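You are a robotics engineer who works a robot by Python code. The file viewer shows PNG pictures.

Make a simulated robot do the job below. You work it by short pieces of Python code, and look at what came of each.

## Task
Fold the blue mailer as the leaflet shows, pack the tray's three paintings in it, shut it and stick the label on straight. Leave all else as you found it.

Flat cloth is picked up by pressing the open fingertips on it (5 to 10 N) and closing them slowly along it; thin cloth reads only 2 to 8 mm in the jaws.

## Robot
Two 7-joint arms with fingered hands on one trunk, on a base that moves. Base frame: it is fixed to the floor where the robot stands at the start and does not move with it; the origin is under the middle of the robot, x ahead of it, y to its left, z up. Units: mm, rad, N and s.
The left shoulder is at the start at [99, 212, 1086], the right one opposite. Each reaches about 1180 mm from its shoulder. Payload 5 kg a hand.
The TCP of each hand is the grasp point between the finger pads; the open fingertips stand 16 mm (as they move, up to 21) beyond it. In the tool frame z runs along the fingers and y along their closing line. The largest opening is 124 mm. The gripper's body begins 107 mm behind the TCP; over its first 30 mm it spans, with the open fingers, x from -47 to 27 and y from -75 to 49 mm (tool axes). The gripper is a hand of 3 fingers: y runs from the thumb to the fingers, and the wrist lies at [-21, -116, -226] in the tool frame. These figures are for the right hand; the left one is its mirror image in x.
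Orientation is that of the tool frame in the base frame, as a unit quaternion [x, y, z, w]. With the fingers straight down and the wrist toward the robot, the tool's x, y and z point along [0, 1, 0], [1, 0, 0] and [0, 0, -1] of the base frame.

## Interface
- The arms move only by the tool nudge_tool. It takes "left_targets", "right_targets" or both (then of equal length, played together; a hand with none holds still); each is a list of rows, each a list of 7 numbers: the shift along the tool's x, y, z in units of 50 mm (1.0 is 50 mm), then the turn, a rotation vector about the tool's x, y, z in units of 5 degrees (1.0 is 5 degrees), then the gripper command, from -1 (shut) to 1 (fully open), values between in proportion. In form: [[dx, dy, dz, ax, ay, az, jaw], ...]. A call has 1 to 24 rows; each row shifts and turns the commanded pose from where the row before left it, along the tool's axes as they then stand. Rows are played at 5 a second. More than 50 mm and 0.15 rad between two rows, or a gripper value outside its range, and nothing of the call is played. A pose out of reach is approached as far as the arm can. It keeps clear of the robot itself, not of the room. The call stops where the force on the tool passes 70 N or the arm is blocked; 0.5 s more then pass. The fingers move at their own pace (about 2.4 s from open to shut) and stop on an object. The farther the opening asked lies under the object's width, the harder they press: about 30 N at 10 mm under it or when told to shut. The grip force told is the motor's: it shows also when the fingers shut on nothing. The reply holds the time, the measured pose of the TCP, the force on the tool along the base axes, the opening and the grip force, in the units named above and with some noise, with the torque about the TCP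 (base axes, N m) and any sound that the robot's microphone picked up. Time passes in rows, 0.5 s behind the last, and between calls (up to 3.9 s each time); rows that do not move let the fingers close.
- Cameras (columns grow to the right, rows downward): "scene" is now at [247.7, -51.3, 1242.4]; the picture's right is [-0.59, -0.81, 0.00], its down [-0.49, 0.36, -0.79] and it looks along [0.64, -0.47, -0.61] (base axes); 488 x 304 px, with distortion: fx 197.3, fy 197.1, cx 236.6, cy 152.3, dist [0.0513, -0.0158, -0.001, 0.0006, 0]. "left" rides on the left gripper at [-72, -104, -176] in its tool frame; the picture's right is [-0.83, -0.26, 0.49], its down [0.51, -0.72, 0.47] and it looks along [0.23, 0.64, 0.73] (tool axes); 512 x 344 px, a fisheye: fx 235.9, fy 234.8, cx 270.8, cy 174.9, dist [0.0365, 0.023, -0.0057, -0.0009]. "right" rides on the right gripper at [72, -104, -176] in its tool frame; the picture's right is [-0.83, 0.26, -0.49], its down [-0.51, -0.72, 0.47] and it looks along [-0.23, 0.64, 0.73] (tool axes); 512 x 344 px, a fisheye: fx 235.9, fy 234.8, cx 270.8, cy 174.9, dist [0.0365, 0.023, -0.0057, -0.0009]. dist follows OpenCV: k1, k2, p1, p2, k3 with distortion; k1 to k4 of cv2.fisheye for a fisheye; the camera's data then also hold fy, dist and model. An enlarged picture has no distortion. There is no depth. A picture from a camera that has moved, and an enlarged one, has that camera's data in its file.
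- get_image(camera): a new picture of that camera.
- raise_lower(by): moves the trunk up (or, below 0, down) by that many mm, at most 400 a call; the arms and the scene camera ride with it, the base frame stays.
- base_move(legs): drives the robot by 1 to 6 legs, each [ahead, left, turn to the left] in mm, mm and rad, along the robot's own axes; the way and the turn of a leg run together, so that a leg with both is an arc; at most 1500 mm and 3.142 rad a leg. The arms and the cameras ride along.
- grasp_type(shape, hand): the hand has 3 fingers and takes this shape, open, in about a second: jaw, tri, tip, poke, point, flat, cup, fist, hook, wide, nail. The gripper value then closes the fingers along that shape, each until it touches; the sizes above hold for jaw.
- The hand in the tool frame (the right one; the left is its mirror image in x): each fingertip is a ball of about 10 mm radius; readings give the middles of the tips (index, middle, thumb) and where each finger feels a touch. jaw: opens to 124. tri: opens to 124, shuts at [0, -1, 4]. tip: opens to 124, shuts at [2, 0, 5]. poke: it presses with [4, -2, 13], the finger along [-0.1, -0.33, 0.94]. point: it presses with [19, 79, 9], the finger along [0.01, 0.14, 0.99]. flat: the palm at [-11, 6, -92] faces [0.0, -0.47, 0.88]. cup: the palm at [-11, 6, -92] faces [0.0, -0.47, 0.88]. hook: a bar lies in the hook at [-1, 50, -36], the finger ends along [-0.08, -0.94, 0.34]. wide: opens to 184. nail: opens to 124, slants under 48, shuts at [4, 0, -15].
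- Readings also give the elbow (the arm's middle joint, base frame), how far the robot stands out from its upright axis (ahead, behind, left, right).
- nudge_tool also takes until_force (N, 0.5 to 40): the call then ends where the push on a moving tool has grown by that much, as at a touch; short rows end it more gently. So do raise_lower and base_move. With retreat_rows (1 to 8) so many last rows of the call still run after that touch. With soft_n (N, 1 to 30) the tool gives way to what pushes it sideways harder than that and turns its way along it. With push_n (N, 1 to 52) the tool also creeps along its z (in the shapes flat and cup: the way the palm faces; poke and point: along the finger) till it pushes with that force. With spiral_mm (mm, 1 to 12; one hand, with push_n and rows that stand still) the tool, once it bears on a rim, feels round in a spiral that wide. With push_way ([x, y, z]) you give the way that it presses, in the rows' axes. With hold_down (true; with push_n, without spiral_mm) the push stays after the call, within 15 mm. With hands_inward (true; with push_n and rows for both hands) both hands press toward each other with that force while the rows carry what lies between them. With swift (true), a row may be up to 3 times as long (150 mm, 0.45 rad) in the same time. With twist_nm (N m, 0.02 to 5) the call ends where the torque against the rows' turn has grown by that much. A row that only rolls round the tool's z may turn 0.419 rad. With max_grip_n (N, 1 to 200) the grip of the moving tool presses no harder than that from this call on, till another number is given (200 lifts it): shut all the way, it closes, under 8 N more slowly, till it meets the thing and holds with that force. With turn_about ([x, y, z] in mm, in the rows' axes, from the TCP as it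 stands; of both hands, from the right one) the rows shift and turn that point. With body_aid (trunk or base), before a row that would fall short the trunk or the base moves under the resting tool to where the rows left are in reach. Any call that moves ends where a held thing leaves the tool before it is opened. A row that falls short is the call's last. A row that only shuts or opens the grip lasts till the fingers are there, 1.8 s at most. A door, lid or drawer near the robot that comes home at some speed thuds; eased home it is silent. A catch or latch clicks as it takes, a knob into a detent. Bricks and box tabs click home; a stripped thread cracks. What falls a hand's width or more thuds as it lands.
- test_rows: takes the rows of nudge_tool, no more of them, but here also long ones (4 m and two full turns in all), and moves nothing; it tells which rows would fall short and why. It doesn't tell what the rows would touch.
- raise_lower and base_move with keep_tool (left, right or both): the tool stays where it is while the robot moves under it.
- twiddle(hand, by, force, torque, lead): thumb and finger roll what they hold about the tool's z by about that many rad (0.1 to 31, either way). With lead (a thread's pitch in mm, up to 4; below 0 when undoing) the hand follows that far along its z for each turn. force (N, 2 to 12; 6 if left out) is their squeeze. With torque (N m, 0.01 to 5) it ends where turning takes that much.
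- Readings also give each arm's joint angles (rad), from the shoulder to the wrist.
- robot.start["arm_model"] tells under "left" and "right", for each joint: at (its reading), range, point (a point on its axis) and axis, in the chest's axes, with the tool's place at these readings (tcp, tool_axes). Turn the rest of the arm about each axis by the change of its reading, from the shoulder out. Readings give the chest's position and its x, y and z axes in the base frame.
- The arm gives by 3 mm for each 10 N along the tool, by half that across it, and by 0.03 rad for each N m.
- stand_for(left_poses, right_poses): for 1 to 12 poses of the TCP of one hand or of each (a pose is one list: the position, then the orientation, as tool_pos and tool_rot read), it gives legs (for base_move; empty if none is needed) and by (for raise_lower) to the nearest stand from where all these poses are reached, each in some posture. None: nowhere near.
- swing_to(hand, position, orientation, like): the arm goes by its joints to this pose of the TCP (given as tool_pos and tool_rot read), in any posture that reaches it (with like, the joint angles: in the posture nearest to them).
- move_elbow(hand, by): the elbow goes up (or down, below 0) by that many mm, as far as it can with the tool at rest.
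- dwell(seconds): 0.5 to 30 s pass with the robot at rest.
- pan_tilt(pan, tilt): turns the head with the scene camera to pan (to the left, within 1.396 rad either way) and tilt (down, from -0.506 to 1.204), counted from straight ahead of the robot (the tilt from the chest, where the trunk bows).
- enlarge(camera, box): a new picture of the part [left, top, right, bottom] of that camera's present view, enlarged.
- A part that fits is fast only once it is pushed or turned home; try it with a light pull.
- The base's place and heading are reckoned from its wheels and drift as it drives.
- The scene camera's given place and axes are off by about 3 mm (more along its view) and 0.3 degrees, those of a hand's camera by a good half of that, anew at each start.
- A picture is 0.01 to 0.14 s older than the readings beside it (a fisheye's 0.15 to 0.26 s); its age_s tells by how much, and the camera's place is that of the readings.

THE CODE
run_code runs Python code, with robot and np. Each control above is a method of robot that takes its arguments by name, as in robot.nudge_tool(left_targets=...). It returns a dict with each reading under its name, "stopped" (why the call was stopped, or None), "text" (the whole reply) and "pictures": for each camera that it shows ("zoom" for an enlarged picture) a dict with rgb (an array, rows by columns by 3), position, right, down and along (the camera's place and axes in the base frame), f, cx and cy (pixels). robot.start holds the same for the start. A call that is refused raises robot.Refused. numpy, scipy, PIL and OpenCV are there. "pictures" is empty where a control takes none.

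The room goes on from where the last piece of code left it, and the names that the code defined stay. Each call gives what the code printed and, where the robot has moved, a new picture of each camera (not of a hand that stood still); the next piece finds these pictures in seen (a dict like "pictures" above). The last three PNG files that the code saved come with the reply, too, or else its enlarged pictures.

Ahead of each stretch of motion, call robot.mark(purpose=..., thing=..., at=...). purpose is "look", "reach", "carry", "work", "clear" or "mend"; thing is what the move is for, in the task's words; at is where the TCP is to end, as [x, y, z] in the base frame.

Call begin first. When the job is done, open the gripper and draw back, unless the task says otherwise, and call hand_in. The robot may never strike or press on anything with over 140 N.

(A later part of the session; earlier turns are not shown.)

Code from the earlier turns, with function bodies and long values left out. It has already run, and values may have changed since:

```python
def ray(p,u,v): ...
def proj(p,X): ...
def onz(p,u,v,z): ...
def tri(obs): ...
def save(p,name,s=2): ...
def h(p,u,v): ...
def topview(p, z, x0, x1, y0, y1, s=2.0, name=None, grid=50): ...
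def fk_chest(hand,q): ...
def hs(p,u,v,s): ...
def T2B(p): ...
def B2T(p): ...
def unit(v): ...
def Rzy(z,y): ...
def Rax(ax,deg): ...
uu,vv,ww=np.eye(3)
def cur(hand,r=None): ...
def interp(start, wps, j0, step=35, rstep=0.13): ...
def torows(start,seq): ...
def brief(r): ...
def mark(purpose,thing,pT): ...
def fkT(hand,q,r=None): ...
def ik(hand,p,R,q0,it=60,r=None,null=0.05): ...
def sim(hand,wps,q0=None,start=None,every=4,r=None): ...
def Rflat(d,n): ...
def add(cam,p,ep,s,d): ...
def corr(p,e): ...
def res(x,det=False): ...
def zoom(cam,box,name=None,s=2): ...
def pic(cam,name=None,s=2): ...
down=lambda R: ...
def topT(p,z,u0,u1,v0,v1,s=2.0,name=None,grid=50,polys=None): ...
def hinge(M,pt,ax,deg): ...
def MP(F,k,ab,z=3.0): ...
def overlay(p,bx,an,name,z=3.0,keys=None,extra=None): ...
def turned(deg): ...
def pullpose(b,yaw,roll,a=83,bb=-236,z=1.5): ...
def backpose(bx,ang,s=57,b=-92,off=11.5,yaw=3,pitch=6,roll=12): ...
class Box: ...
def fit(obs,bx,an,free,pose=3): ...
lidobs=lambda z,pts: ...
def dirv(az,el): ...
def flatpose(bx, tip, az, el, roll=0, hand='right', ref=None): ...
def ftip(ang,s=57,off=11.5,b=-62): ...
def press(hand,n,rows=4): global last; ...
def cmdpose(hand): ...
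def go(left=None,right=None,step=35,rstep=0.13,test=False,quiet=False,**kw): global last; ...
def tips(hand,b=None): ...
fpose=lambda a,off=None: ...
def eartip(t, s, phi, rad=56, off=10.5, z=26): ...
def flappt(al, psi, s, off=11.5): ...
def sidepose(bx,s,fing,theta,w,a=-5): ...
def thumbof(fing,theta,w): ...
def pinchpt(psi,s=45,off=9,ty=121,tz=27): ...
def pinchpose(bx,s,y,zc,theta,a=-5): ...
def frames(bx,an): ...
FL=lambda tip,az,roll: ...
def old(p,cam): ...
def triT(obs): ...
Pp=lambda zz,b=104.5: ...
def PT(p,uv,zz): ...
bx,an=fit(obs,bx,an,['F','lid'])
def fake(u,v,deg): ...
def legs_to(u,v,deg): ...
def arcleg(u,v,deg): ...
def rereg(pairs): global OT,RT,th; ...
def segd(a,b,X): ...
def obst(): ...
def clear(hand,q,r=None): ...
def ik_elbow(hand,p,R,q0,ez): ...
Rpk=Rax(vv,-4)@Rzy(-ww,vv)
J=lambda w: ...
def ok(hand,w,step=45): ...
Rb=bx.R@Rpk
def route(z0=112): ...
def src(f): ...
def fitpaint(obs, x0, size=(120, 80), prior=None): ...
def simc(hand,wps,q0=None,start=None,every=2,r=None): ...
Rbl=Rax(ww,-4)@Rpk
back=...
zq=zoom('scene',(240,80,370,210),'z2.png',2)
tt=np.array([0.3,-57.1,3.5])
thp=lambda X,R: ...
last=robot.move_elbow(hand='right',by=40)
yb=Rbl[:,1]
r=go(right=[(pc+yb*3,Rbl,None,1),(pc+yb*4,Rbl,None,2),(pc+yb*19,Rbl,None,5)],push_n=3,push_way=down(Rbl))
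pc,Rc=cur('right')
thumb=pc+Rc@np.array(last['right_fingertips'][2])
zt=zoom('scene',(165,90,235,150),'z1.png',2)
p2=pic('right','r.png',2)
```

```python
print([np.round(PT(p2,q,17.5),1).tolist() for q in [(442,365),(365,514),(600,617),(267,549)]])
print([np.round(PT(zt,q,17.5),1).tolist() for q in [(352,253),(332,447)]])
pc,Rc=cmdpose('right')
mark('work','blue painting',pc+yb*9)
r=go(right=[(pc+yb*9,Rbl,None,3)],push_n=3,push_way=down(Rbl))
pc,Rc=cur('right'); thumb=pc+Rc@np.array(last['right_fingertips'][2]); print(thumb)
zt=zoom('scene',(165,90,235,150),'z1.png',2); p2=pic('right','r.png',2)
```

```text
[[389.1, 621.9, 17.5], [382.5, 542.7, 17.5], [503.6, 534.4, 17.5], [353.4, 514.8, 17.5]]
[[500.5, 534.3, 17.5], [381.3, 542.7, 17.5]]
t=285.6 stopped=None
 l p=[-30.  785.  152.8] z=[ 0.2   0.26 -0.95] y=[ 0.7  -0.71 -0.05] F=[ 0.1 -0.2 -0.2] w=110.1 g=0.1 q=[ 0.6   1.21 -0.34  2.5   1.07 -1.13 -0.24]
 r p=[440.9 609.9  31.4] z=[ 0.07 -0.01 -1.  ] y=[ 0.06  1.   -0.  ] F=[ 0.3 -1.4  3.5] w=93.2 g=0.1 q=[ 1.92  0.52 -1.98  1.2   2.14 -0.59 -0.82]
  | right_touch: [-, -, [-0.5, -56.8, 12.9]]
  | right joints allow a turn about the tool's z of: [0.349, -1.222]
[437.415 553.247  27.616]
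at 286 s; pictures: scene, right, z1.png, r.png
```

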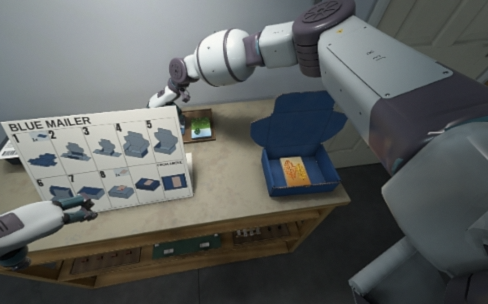

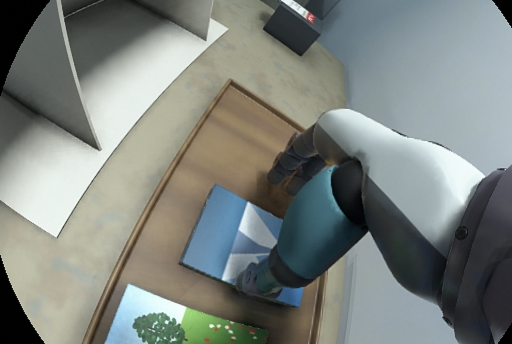

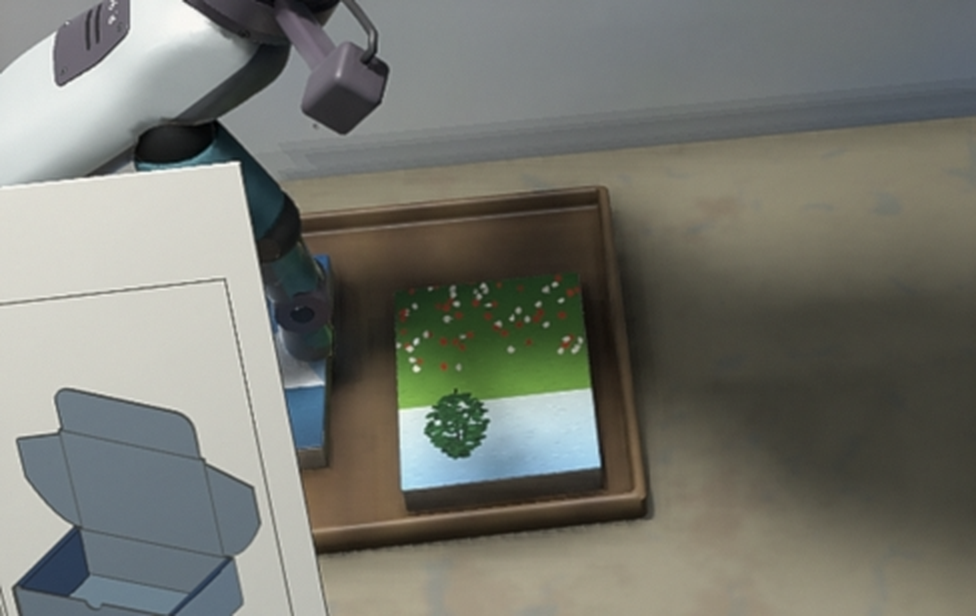

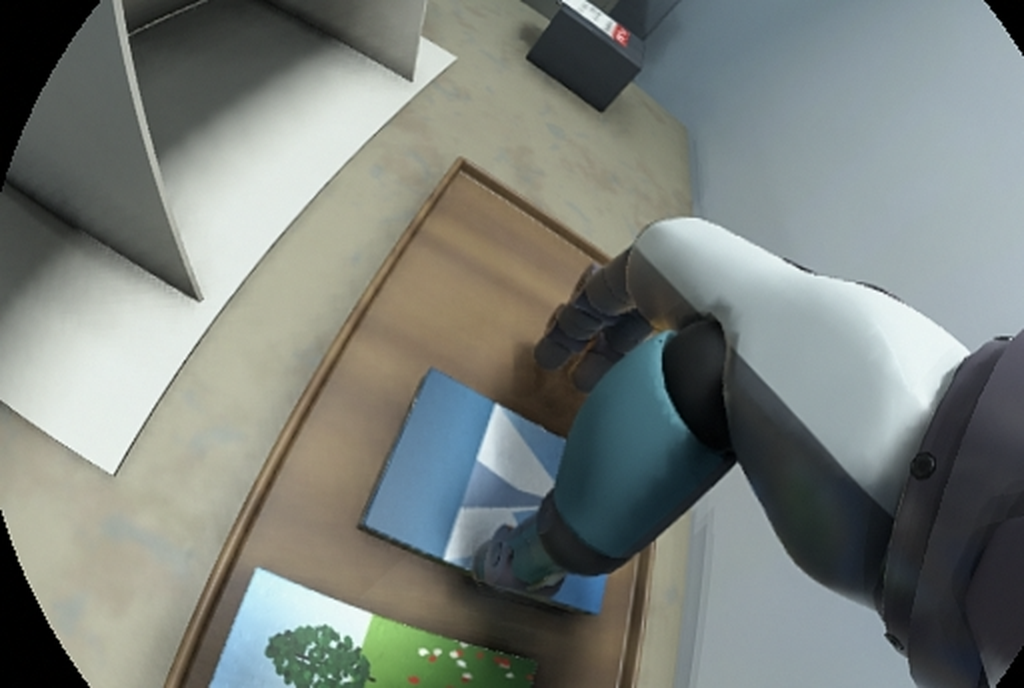

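```python
c=[PT(p2,q,17.5) for q in [(432,368),(361,521),(600,613)]]
print(np.round(c,1),[np.round(PT(zt,q,17.5),1).tolist() for q in [(328,256),(321,447)]])
d=c[2]-c[1]; yawb=np.degrees(np.arctan2(d[1],d[0])); cb=(c[0]+c[2])/2; print(yawb,cb)
Rbl=Rax(ww,yawb)@Rpk; yb=Rbl[:,1]; ub=Rax(ww,yawb)@uu
G=cb-ub*8+yb*1.5; G[2]=21.5; print(G, G+Rbl@tt)
```

```text
[[385.6 627.1  17.5]
 [383.  548.6  17.5]
 [504.6 546.6  17.5]] [[500.2, 544.7, 17.5], [381.9, 547.1, 17.5]]
-0.9428888591156526 [445.095 586.861  17.5  ]
[437.12  588.492  21.5  ] [436.126 531.401  17.988]
at 286 s; pictures: none, as the robot has not moved
```

```python
pc,Rc=cur('right')
w=[(pc+[0,0,3.5],Rc,None,1),(G+[0,0,13],Rbl,None,2),(G+[0,0,6],Rbl,None,1)]
mark('reach','blue painting',G)
r=go(right=w,quiet=True)
r=go(right=[(G,Rbl,None,2)],until_force=4,quiet=True); print(r['stopped'])
r=go(right=[(G,Rbl,J(70),2),(G,Rbl,J(68),3)],max_grip_n=14)
print(last['right_fingertips'],clear('right',np.array(last['right_joint angles'])))
p2=pic('right','r.png',2)
```

```text
None
t=289.5 stopped=None
 l p=[-29.9 785.1 152.7] z=[ 0.2   0.26 -0.95] y=[ 0.7  -0.71 -0.05] F=[-0.  -0.5  0.3] w=110.1 g=0.0 q=[ 0.6   1.21 -0.34  2.5   1.07 -1.13 -0.24]
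 r p=[439.1 588.3  21.4] z=[ 0.07  0.   -1.  ] y=[0.02 1.   0.  ] F=[-1.1  0.1  3.4] w=70.1 g=5.3 q=[ 1.88  0.56 -1.93  1.21  2.14 -0.62 -0.9 ]
  | left_mean force: [-0.28, 0.04, 0.0]
  | right_mean force: [-0.65, 0.23, 2.52]
  | right_touch: [[12.2, 45.0, 11.3], -, [0.6, -36.2, 4.0]]
  | right joints allow a turn about the tool's z of: [0.349, -1.222]
[[8.9, 44.9, 4.4], [-16.7, 45.9, 5.6], [-1.0, -45.0, 3.3]] (array([ 21., 113.]), array([191., 148., 420.]))
at 290 s; pictures: scene, right, r.png
```

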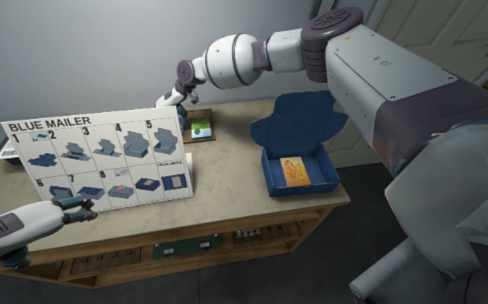

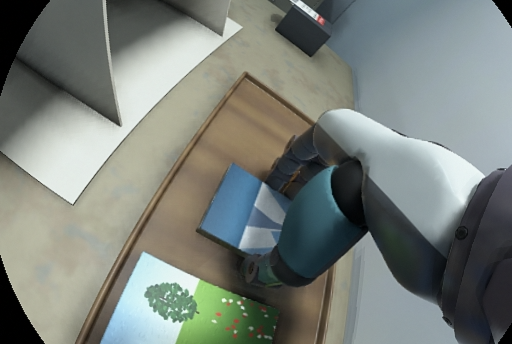

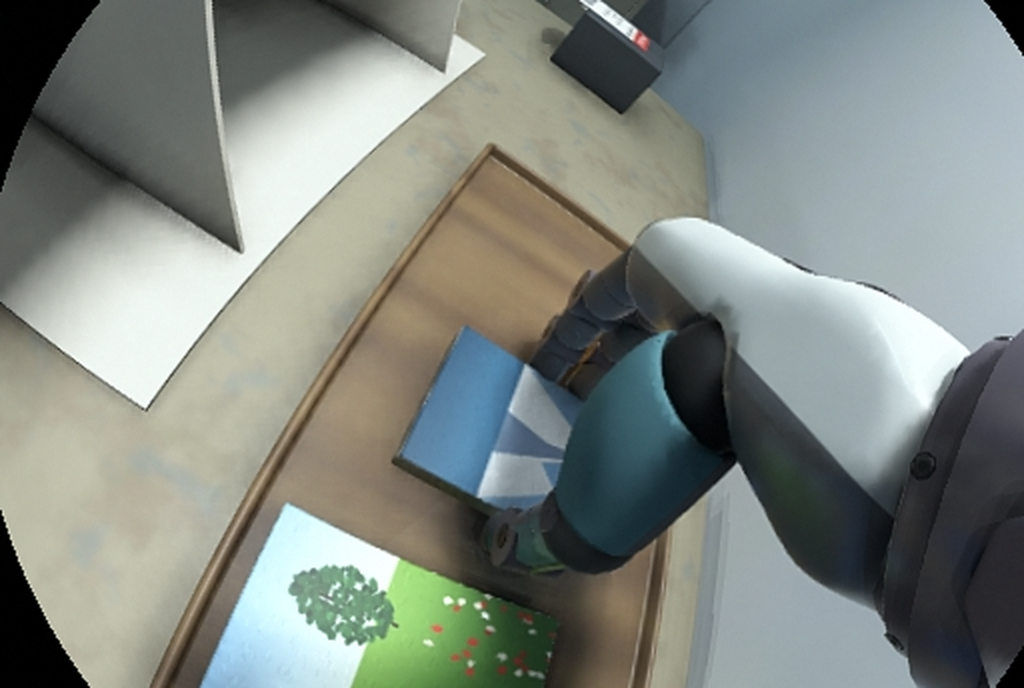

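```python
pc,Rc=cur('right'); G2=np.array([pc[0]-1,pc[1],22.3])
mark('reach','blue painting',G2)
r=go(right=[(G2,Rbl,J(63),1),(G2,Rbl,J(63),4)],max_grip_n=14)
if r['right_grip_force']>8:
    mark('carry','blue painting',G2+[0,0,20])
    r=go(right=[(G2+[0,0,6],Rbl,None,1),(G2+[0,0,20],Rbl,None,1)])
p2=pic('right','r.png',2)
```

```text
t=291.0 stopped=None
 l p=[-29.6 785.2 152.6] z=[ 0.2   0.26 -0.95] y=[ 0.7  -0.71 -0.05] F=[ 0.3  0.4 -0.3] w=110.1 g=0.0 q=[ 0.6   1.21 -0.34  2.5   1.07 -1.13 -0.24]
 r p=[438.  586.8  23.2] z=[ 0.08 -0.01 -1.  ] y=[ 0.02  1.   -0.01] F=[-0.2  0.2 -0.8] w=66.2 g=10.6 q=[ 1.91  0.55 -1.97  1.23  2.15 -0.61 -0.89]
  | left_mean force: [0.05, 0.18, 0.09]
  | right_mean force: [-0.05, 0.22, -0.4]
  | right_touch: [[8.0, 37.4, 5.3], [-16.5, 37.0, 5.7], [0.3, -34.9, 3.5]]
  | right joints allow a turn about the tool's z of: [0.349, -1.396]
t=291.9 stopped=None
 l p=[-30.  785.3 152.5] z=[ 0.2   0.26 -0.95] y=[ 0.7  -0.71 -0.05] F=[-0.5  0.1 -0.3] w=110.1 g=0.1 q=[ 0.6   1.21 -0.34  2.5   1.07 -1.13 -0.24]
 r p=[437.8 588.5  42.5] z=[ 0.07  0.01 -1.  ] y=[0.01 1.   0.01] F=[ 0.  0. -1.] w=66.2 g=11.5 q=[ 1.92  0.56 -1.95  1.24  2.15 -0.63 -0.89]
  | right_touch: [[9.2, 36.8, 5.1], [-15.8, 36.5, 4.7], [0.9, -35.0, 3.5]]
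  | right joints allow a turn about the tool's z of: [0.349, -1.396]
at 292 s; pictures: scene, right, r.png
```

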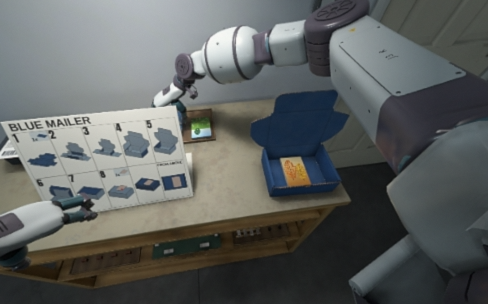

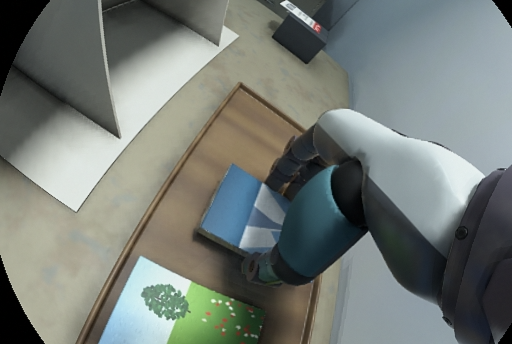

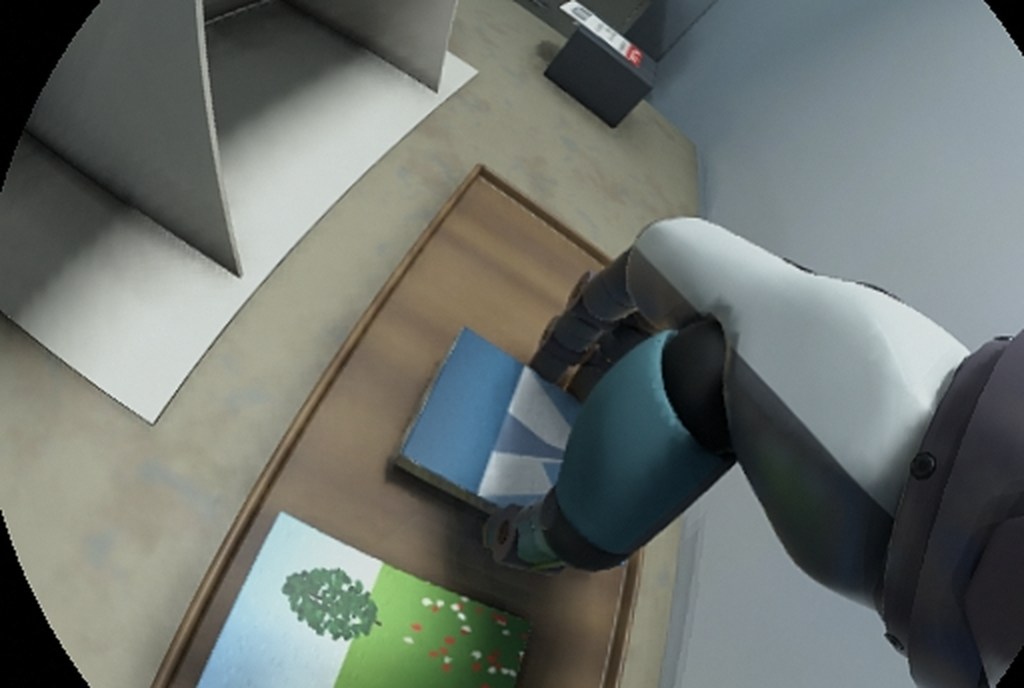

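```python
pc,Rc=cur('right')
c=[PT(p2,q,pc[2]-5) for q in [(465,328),(401,452)]]; print(np.round(c,1)); d=c[0]-c[1]; yw=np.degrees(np.arctan2(-d[0],d[1])); print('yaw',yw)
cen=(c[0]+c[1])/2+Rax(ww,yawb)@uu*60; print('offset',cen-pc)
print([np.round(bx.inv(PT(zq,q,15.5)),1) for q in [(374,371),(470,364),(517,494)]],[np.round(bx.inv(PT(zq,q,71.5)),1) for q in [(344,510),(647,482)]])
print(simc('right',[((436,575,100),Rbl),((400,475,165),Rpk),((310,412,175),Rpk),((190,405,165),Rpk),((122,350,150),Rb)]))
```

```text
[[384.5 627.2  37.5]
 [383.3 555.2  37.5]]
yaw -0.9316357445165365
offset [ 6.12   1.669 -5.   ]
[array([68.4, 39. , 15.5]), array([ 67.1, -40.1,  15.5]), array([-52.4, -37.9,  15.5])] [array([-80.8, 105.9,  71.5]), array([ -81.6, -100.7,   71.5])]
1 [436. 575. 100.] q [ 1.93  0.64 -1.82  1.31  2.   -0.74 -0.77] err 0.0 (array([ 53., 132.]), array([186., 115., 442.]))
3 [412. 508. 143.] q [ 1.92  0.8  -1.71  1.49  1.91 -0.83 -0.73] err 0.0 (array([ 63., 114.]), array([162.,  38., 447.]))
5 [370. 454. 168.] q [ 1.9   0.96 -1.64  1.67  1.85 -0.88 -0.67] err 0.0 (array([64., 98.]), array([130., -27., 446.]))
7 [310. 412. 175.] q [ 1.87  1.1  -1.59  1.87  1.78 -0.89 -0.59] err 0.0 (array([57., 88.]), array([ 90., -83., 442.]))
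9 [230. 407. 168.] q [ 1.82  1.18 -1.57  2.09  1.64 -0.86 -0.42] err 0.0 (array([44., 75.]), array([  62., -114.,  437.]))
11 [156. 378. 158.] q [ 1.76  1.31 -1.55  2.28  1.52 -0.83 -0.29] err 0.0 (array([ 53., 123.]), array([  17., -155.,  435.]))
12 [122. 350. 150.] q [ 1.71  1.4  -1.55  2.37  1.46 -0.8  -0.26] err 0.0 (array([ 66., 159.]), array([ -19., -181.,  439.]))
[ 1.714  1.403 -1.548  2.372  1.464 -0.8   -0.259]
at 292 s; pictures: none, as the robot has not moved
```

```python
w=[((436,578,95),Rbl),((400,475,165),Rpk),((310,412,175),Rpk),((190,405,165),Rpk),((122,350,150),Rb),(bx.P((-2,100,128)),Rb),(bx.P((-2,20,112)),Rb),(bx.P((0,-1,85)),Rb),(bx.P((1,-2,44)),Rb,None,3)]
if ok('right',w):
    mark('carry','blue painting',bx.P((1,-2,32)))
    r=go(right=w,step=42)
    print(clear('right',np.array(last['right_joint angles'])))
    if not r['stopped']:
        r=go(right=[(bx.P((1,-2,27)),Rb,None,5)],until_force=2.5)
print(bx.inv(cur('right')[0]))
zq=zoom('scene',(240,80,370,210),'z2.png',2); p2=pic('right','r.png',2)
```

```text
t=297.3 stopped=None
 l p=[-29.7 785.3 152.6] z=[ 0.2   0.26 -0.95] y=[ 0.7  -0.71 -0.05] F=[-0.3  0.1 -0.7] w=110.1 g=0.0 q=[ 0.6   1.21 -0.34  2.5   1.07 -1.13 -0.24]
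 r p=[127.9 149.2  44.3] z=[ 0.07 -0.   -1.  ] y=[ 0.05  1.   -0.  ] F=[ 0.2  1.  -0.1] w=66.5 g=10.6 q=[ 2.09  1.75 -2.16  2.18  1.81 -0.71 -1.03]
  | right_touch: [[8.3, 37.3, 5.7], [-15.9, 36.9, 4.4], [-0.1, -35.5, 3.6]]
  | right joints allow a turn about the tool's z of: [1.571, -2.967]
(array([ 17., 333.]), array([-172., -245.,  439.]))
t=298.9 stopped=stopped in row 5 (right hand): the force on the tool changed by as much as was asked; the commanded pose now lies on the row's line, as far along as the tool got
 l p=[-29.7 785.3 152.5] z=[ 0.2   0.26 -0.95] y=[ 0.7  -0.71 -0.05] F=[0.1 0.5 0.1] w=110.1 g=0.1 q=[ 0.59  1.21 -0.34  2.5   1.06 -1.13 -0.24]
 r p=[127.4 150.2  32.5] z=[ 0.07 -0.   -1.  ] y=[ 0.05  1.   -0.  ] F=[-0.1  0.7  0.7] w=66.6 g=10.5 q=[ 2.05  1.73 -2.16  2.17  1.81 -0.68 -1.05]
  | right_touch: [[7.8, 36.8, 4.9], [-16.2, 36.4, 5.1], [-0.4, -35.3, 3.1]]
  | right joints allow a turn about the tool's z of: [2.967, -3.142]
  | stopped in row 5 (right hand): the force on the tool changed by as much as was asked; the commanded pose now lies on the row's line, as far along as the tool got
[ 1.594 -0.045 32.5  ]
at 299 s; pictures: scene, right, z2.png, r.png
```

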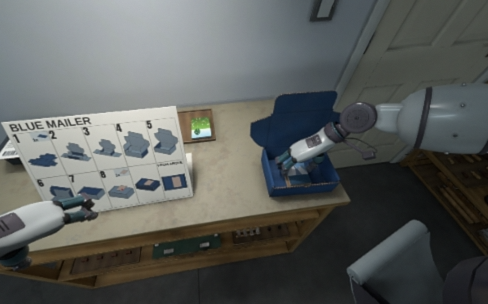

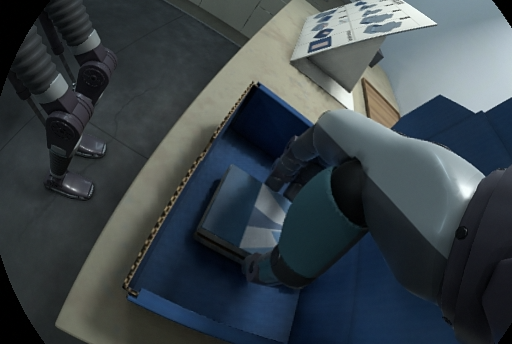

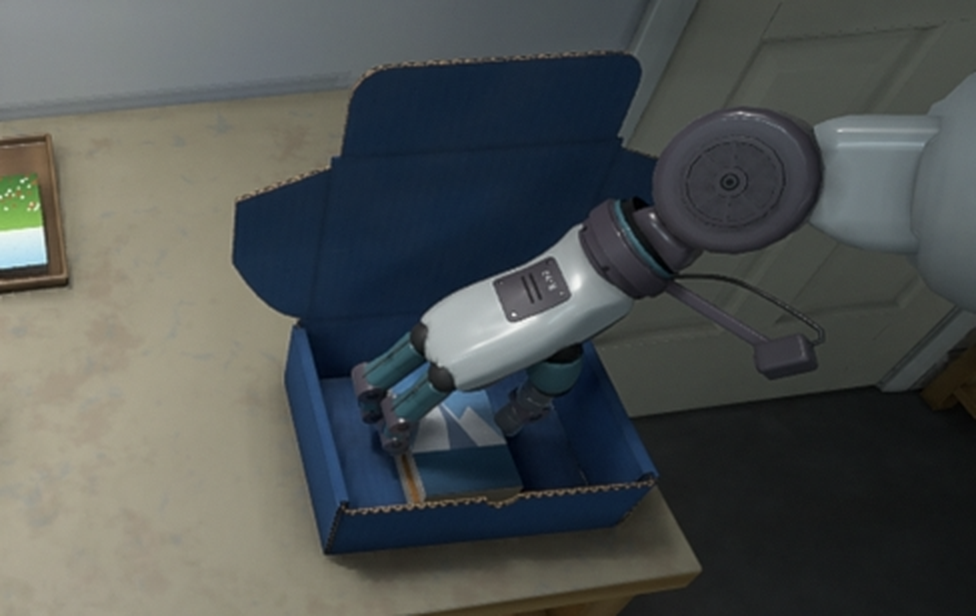

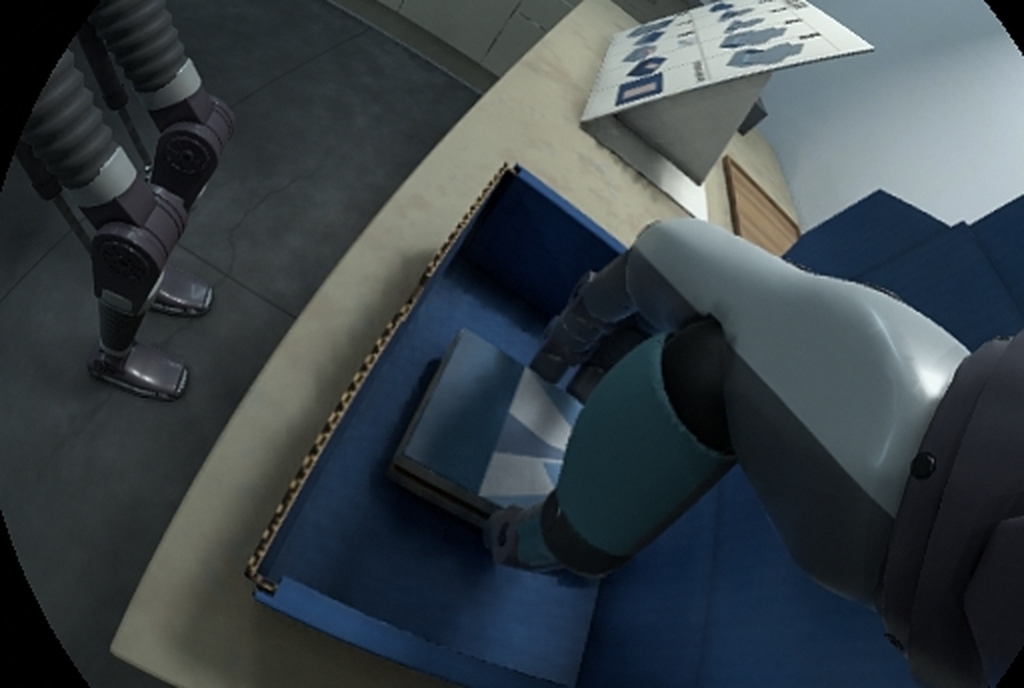

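```python
pc,Rc=cur('right')
w=[(pc+[0,0,0.3],Rb,J(92),3),(pc+[0,0,0.6],Rb,J(92),1),(bx.P((-2,1,60)),Rb,None,1)]+back[:5]+[((310,412,175),Rpk),((385,462,150),Rpk),((402,482,105),Rpk)]
if ok('right',w):
    mark('clear','blue painting',(310,412,175))
    r=go(right=w[:-2],step=42,quiet=True); print(r['stopped'],clear('right',np.array(last['right_joint angles'])))
    q=simc('right',w[-2:]+[((406,490,22),Rpk)])
    if clear('right',np.array(last['right_joint angles']))[1][2]>470:
        mark('reach','green painting',(402,482,105))
        r=go(right=w[-2:],step=42)
print(clear('right',np.array(last['right_joint angles'])))
for ez in (420,450,480,500):
    q,e=ik_elbow('right',np.array((406,490,22.)),Rpk,last['right_joint angles'],ez); print(ez,np.round(q,2),round(e,1),clear('right',q))
zq=zoom('scene',(240,80,370,210),'z2.png',2); p2=pic('right','r.png',2)
```

```text
None (array([68., 90.]), array([ 92., -78., 492.]))
1 [360. 444. 158.] q [ 1.95  0.98 -1.74  1.69  1.89 -0.82 -0.69] err 0.0 (array([64., 94.]), array([123., -34., 463.]))
3 [394. 472. 128.] q [ 1.84  0.88 -1.65  1.56  1.86 -0.84 -0.74] err 0.0 (array([ 42., 104.]), array([143.,   3., 430.]))
5 [404. 486.  64.] q [ 1.72  0.83 -1.59  1.47  1.82 -0.81 -0.79] err 0.0 (array([ -5., 100.]), array([147.,  26., 387.]))
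6 [406. 490.  22.] q [ 1.65  0.79 -1.56  1.42  1.8  -0.78 -0.82] err 0.0 (array([-34.,  94.]), array([146.,  38., 361.]))
t=305.7 stopped=None
 l p=[-30.1 785.  152.8] z=[ 0.2   0.26 -0.95] y=[ 0.7  -0.71 -0.05] F=[-0.4  0.   0.2] w=110.1 g=0.0 q=[ 0.59  1.21 -0.34  2.5   1.06 -1.13 -0.24]
 r p=[402.5 482.  105. ] z=[ 0.07 -0.   -1.  ] y=[ 0.  1. -0.] F=[-0.9  0.3  0. ] w=92.6 g=0.2 q=[ 1.94  0.84 -1.83  1.52  1.98 -0.74 -0.79]
  | right joints allow a turn about the tool's z of: [0.349, -2.443]
(array([ 47., 107.]), array([155.,  22., 453.]))
420 [ 1.86  0.77 -1.89  1.42  2.03 -0.64 -0.9 ] 0.0 (array([ 2., 94.]), array([164.,  49., 420.]))
450 [ 1.96  0.74 -2.05  1.42  2.18 -0.56 -0.97] 0.0 (array([16., 94.]), array([171.,  62., 450.]))
480 [ 2.05  0.7  -2.21  1.42  2.38 -0.5  -1.09] 0.0 (array([30., 94.]), array([176.,  79., 480.]))
500 [ 2.1   0.66 -2.32  1.42  2.53 -0.46 -1.19] 0.0 (array([39., 94.]), array([180.,  93., 500.]))
at 306 s; pictures: scene, right, z2.png, r.png
```

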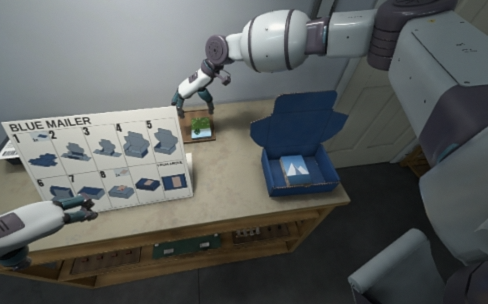

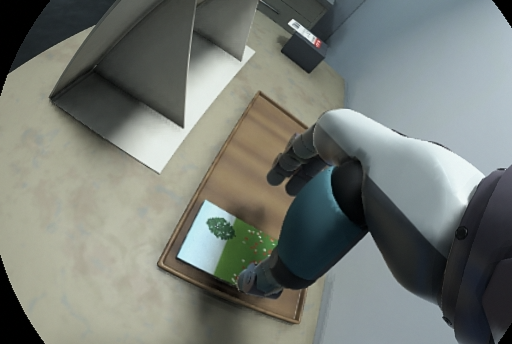

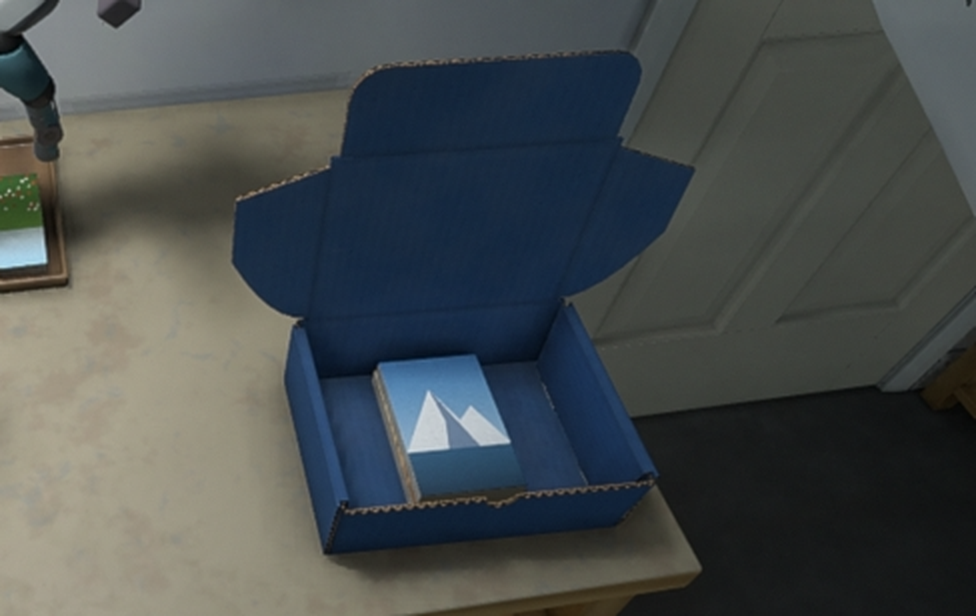

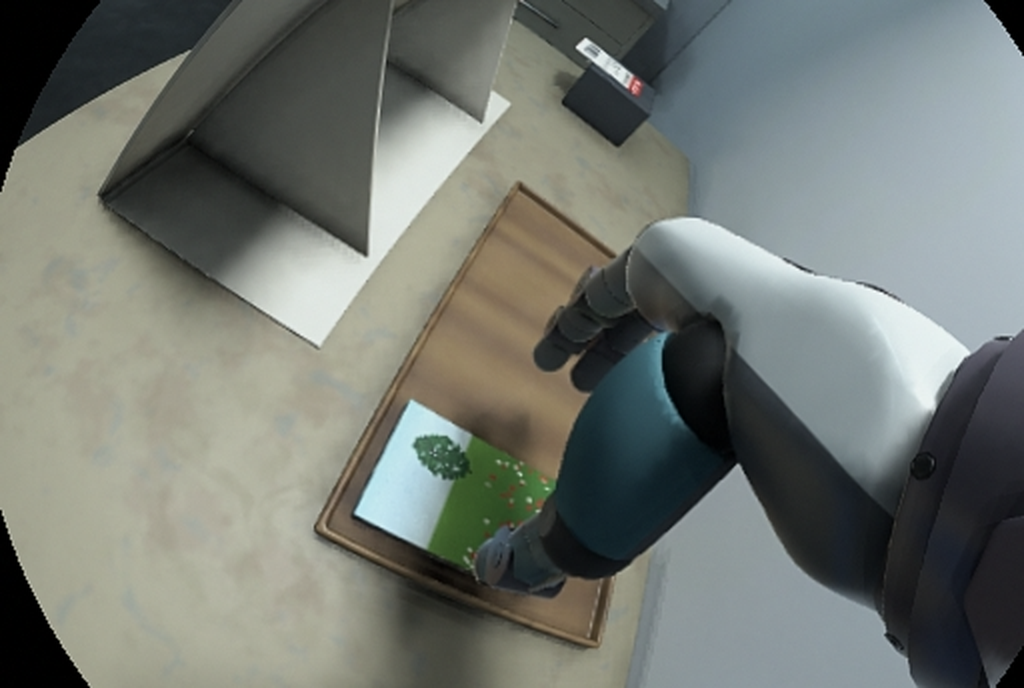

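```python
print([np.round(PT(p2,q,17.5),1).tolist() for q in [(410,400),(353,513)]])
mark('reach','green painting',thp((406,443,19),Rpk))
last=robot.move_elbow(hand='right',by=75)
print(clear('right',np.array(last['right_joint angles'])))
r=go(right=[(thp((406,425.5,50),Rpk),Rpk,None,2),(thp((406,425.5,33),Rpk),Rpk,None,2)],quiet=True)
print(clear('right',np.array(last['right_joint angles'])))
r=go(right=[(thp((406,425.5,26),Rpk),Rpk,None,2),(thp((406,434,25),Rpk),Rpk,None,2),(thp((406,440,22),Rpk),Rpk,None,2),(thp((406,443,19.5),Rpk),Rpk,None,1)],until_force=4)
pc,Rc=cur('right'); thumb=pc+Rc@np.array(last['right_fingertips'][2]); print(thumb)
zt=zoom('scene',(165,90,235,150),'z1.png',2); p2=pic('right','r.png',2)
```

```text
[[353.2, 514.4, 17.5], [353.5, 435.4, 17.5]]
(array([ 79., 106.]), array([164.,  55., 529.]))
(array([ 31., 101.]), array([173.,  59., 469.]))
t=310.1 stopped=None
 l p=[-29.  786.2 153.4] z=[ 0.2   0.26 -0.95] y=[ 0.7  -0.71 -0.05] F=[ 0.1 -0.   0.3] w=110.1 g=0.0 q=[ 0.6   1.21 -0.34  2.5   1.07 -1.13 -0.24]
 r p=[405.2 498.9  23. ] z=[ 0.07 -0.   -1.  ] y=[ 0.  1. -0.] F=[ 0.3 -0.8  0. ] w=92.4 g=0.0 q=[ 2.02  0.71 -2.14  1.43  2.26 -0.52 -1.  ]
  | right joints allow a turn about the tool's z of: [0.349, -2.443]
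[405.442 441.57   19.959]
at 310 s; pictures: scene, right, z1.png, r.png
```

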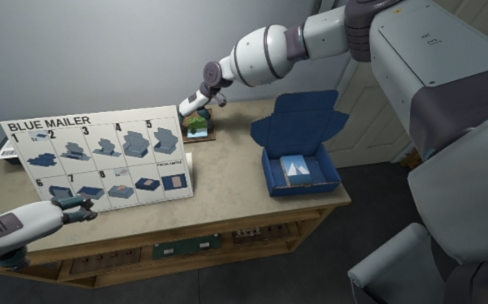

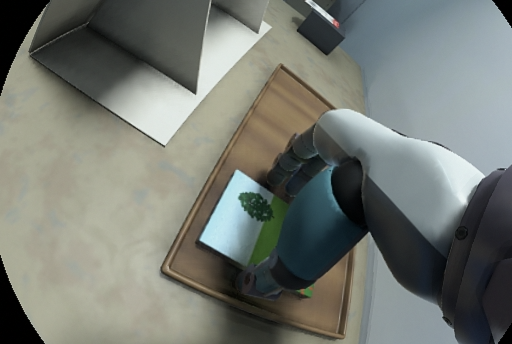

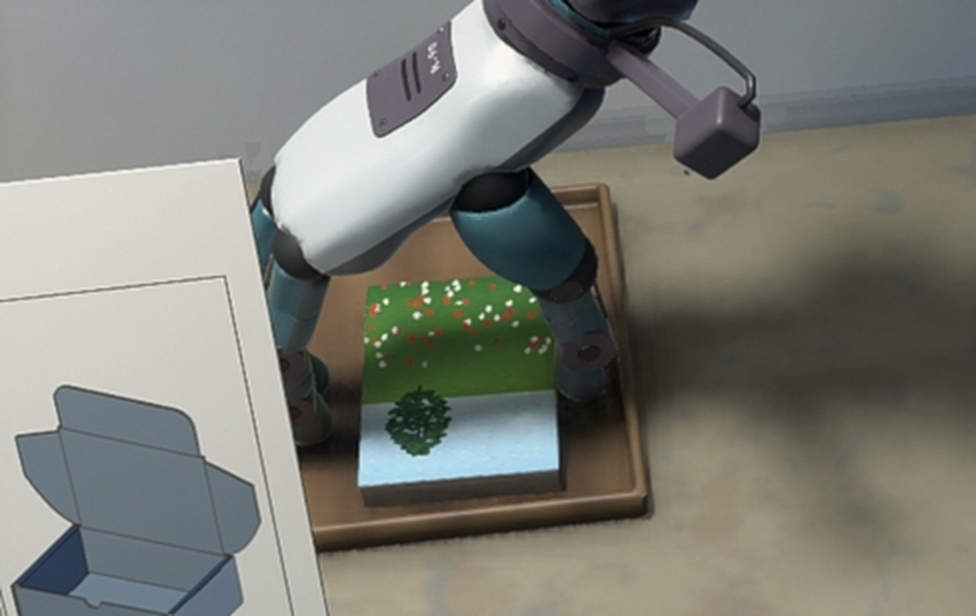

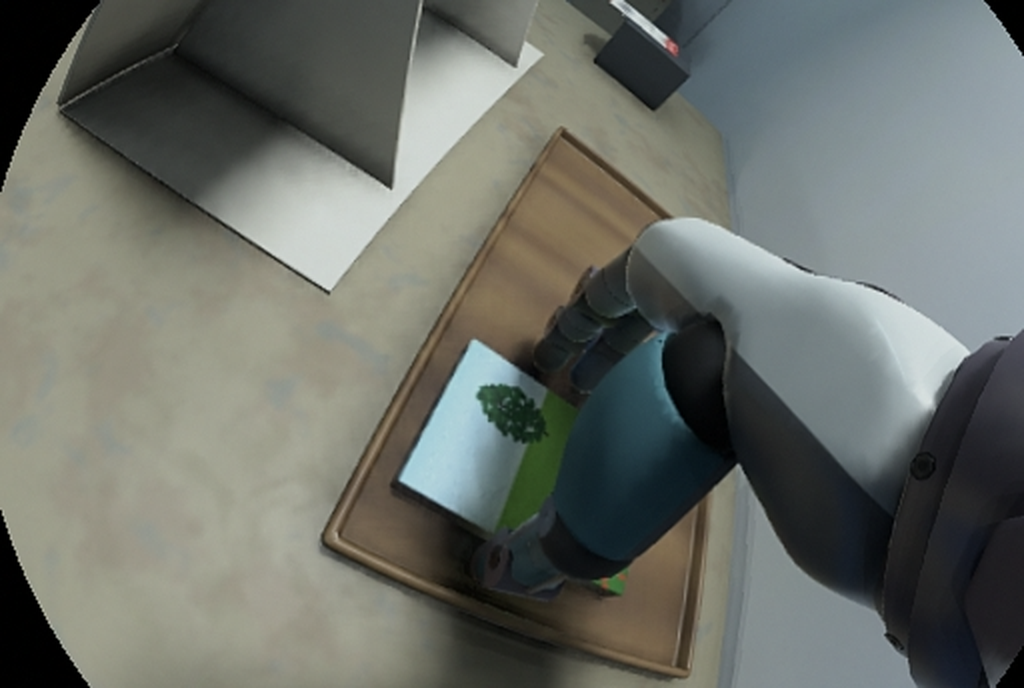

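```python
c=[PT(p2,q,17.5) for q in [(473,339),(396,478),(619,593)]]; print(np.round(c,1))
pc,Rc=cur('right'); G2=np.array([406,495,22.5]); Rg=Rax(ww,-1.5)@Rpk
mark('reach','green painting',G2)
r=go(right=[(G2,Rg,J(72),2),(G2,Rg,J(63),1),(G2,Rg,J(63),4)],max_grip_n=14)
if r['right_grip_force']>7:
    mark('carry','green painting',G2+[0,0,20])
    r=go(right=[(G2+[0,0,6],Rg,None,1),(G2+[0,0,22],Rg,None,1)])
p2=pic('right','r.png',2);zt=zoom('scene',(165,90,235,150),'z1.png',2)
```

```text
[[358.6 532.6  17.5]
 [354.8 453.3  17.5]
 [474.6 449.5  17.5]]
t=312.0 stopped=None
 l p=[-29.  786.2 153.3] z=[ 0.2   0.26 -0.95] y=[ 0.7  -0.71 -0.05] F=[-0.5 -0.3 -0.6] w=110.1 g=0.1 q=[ 0.6   1.21 -0.34  2.5   1.07 -1.13 -0.24]
 r p=[405.2 495.9  22. ] z=[ 0.06  0.   -1.  ] y=[0.02 1.   0.  ] F=[-0.3 -0.3 -0.1] w=67.1 g=13.0 q=[ 2.02  0.72 -2.15  1.44  2.26 -0.51 -0.98]
  | left_mean force: [0.18, -0.15, -0.16]
  | right_mean force: [0.04, -0.02, 0.44]
  | right_touch: [[9.5, 38.1, 6.3], [-16.4, 37.5, 4.2], [0.2, -34.5, 2.8]]
  | right joints allow a turn about the tool's z of: [0.349, -2.443]
t=312.9 stopped=None
 l p=[-29.3 786.3 153.2] z=[ 0.2   0.26 -0.95] y=[ 0.7  -0.71 -0.05] F=[-0.7  0.3 -0.3] w=110.1 g=0.1 q=[ 0.6   1.21 -0.34  2.5   1.07 -1.13 -0.24]
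 r p=[406.6 494.4  44.8] z=[ 0.08 -0.   -1.  ] y=[0.03 1.   0.  ] F=[ 0.4  0.5 -0.4] w=66.3 g=13.0 q=[ 2.06  0.73 -2.15  1.47  2.24 -0.52 -0.94]
  | right_touch: [[8.9, 37.6, 5.0], [-15.7, 35.8, 5.0], [0.1, -34.6, 4.2]]
  | right joints allow a turn about the tool's z of: [0.349, -2.443]
at 313 s; pictures: scene, right, r.png, z1.png
```

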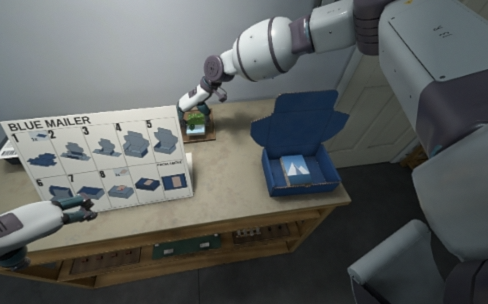

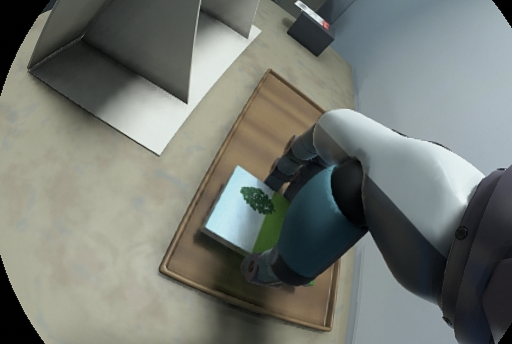

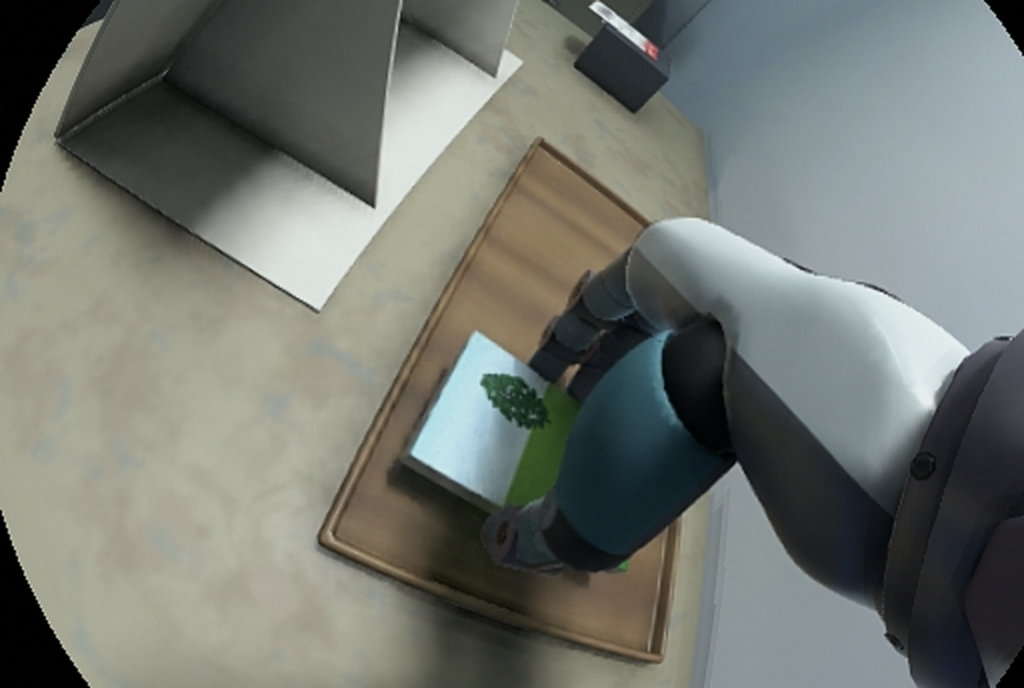

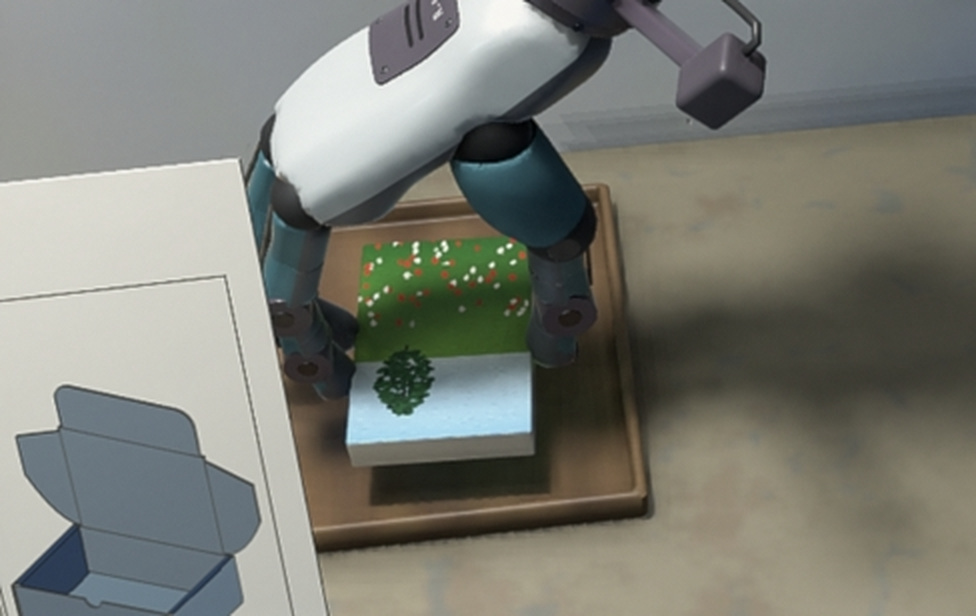

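```python
pc,Rc=cur('right')
c=[PT(p2,q,pc[2]-4.5) for q in [(474,332),(410,452)]]; print(np.round(c,1)); d=c[0]-c[1]; yw=np.degrees(np.arctan2(-d[0],d[1])); print('yaw',yw)
cen=(c[0]+c[1])/2+Rax(ww,yw)@uu*60; off=cen-pc; print('offset',off)
A_=7.5-off[0]
w=[((400,480,110),Rpk),((375,452,158),Rpk),((310,412,175),Rpk),((190,405,165),Rpk),((122,350,150),Rb),(bx.P((-2,100,128)),Rb),(bx.P((-3,20,114)),Rb),(bx.P((A_-1,-1,90)),Rb),(bx.P((A_,-2,56)),Rb,None,3)]
if ok('right',w):
    mark('carry','green painting',bx.P((A_,-2,44)))
    r=go(right=w,step=42)
    if not r['stopped']:
        r=go(right=[(bx.P((A_,-2,39)),Rb,None,5)],until_force=2.5)
print(bx.inv(cur('right')[0]))
zq=zoom('scene',(240,80,370,210),'z2.png',2); p2=pic('right','r.png',2)
```

```text
[[358.9 533.6  40.3]
 [355.  463.1  40.3]]
yaw -3.2261625777650123
offset [10.293  0.608 -4.5  ]
t=317.6 stopped=None
 l p=[-29.  786.3 153.1] z=[ 0.2   0.26 -0.95] y=[ 0.7  -0.71 -0.05] F=[-0.3 -0.1 -1. ] w=110.1 g=0.0 q=[ 0.59  1.21 -0.34  2.5   1.06 -1.13 -0.24]
 r p=[123.  147.6  57.8] z=[ 0.07 -0.01 -1.  ] y=[ 0.05  1.   -0.01] F=[-0.9  0.5 -0.8] w=65.8 g=8.9 q=[ 2.17  1.78 -2.21  2.2   1.78 -0.76 -1.  ]
  | right_touch: [[9.2, 36.9, 4.6], [-14.7, 36.4, 5.3], [-0.1, -36.5, 4.6]]
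  | right joints allow a turn about the tool's z of: [1.222, -2.967]
t=319.1 stopped=stopped in row 5 (right hand): the force on the tool changed by as much as was asked; the commanded pose now lies on the row's line, as far along as the tool got
 l p=[-29.  786.2 153.3] z=[ 0.2   0.26 -0.95] y=[ 0.7  -0.71 -0.05] F=[ 1.1 -0.8  0.2] w=110.1 g=0.1 q=[ 0.59  1.21 -0.34  2.49  1.06 -1.13 -0.24]
 r p=[122.6 149.4  47.5] z=[ 0.07 -0.   -1.  ] y=[0.05 1.   0.  ] F=[0.5 0.4 1. ] w=66.1 g=9.3 q=[ 2.11  1.76 -2.2   2.19  1.8  -0.72 -1.03]
  | right_touch: [[9.1, 36.1, 4.8], [-15.7, 36.1, 4.9], [1.1, -35.6, 2.6]]
  | right joints allow a turn about the tool's z of: [1.396, -2.967]
  | stopped in row 5 (right hand): the force on the tool changed by as much as was asked; the commanded pose now lies on the row's line, as far along as the tool got
[-3.122 -1.073 47.5  ]
at 319 s; pictures: scene, right, z2.png, r.png
```

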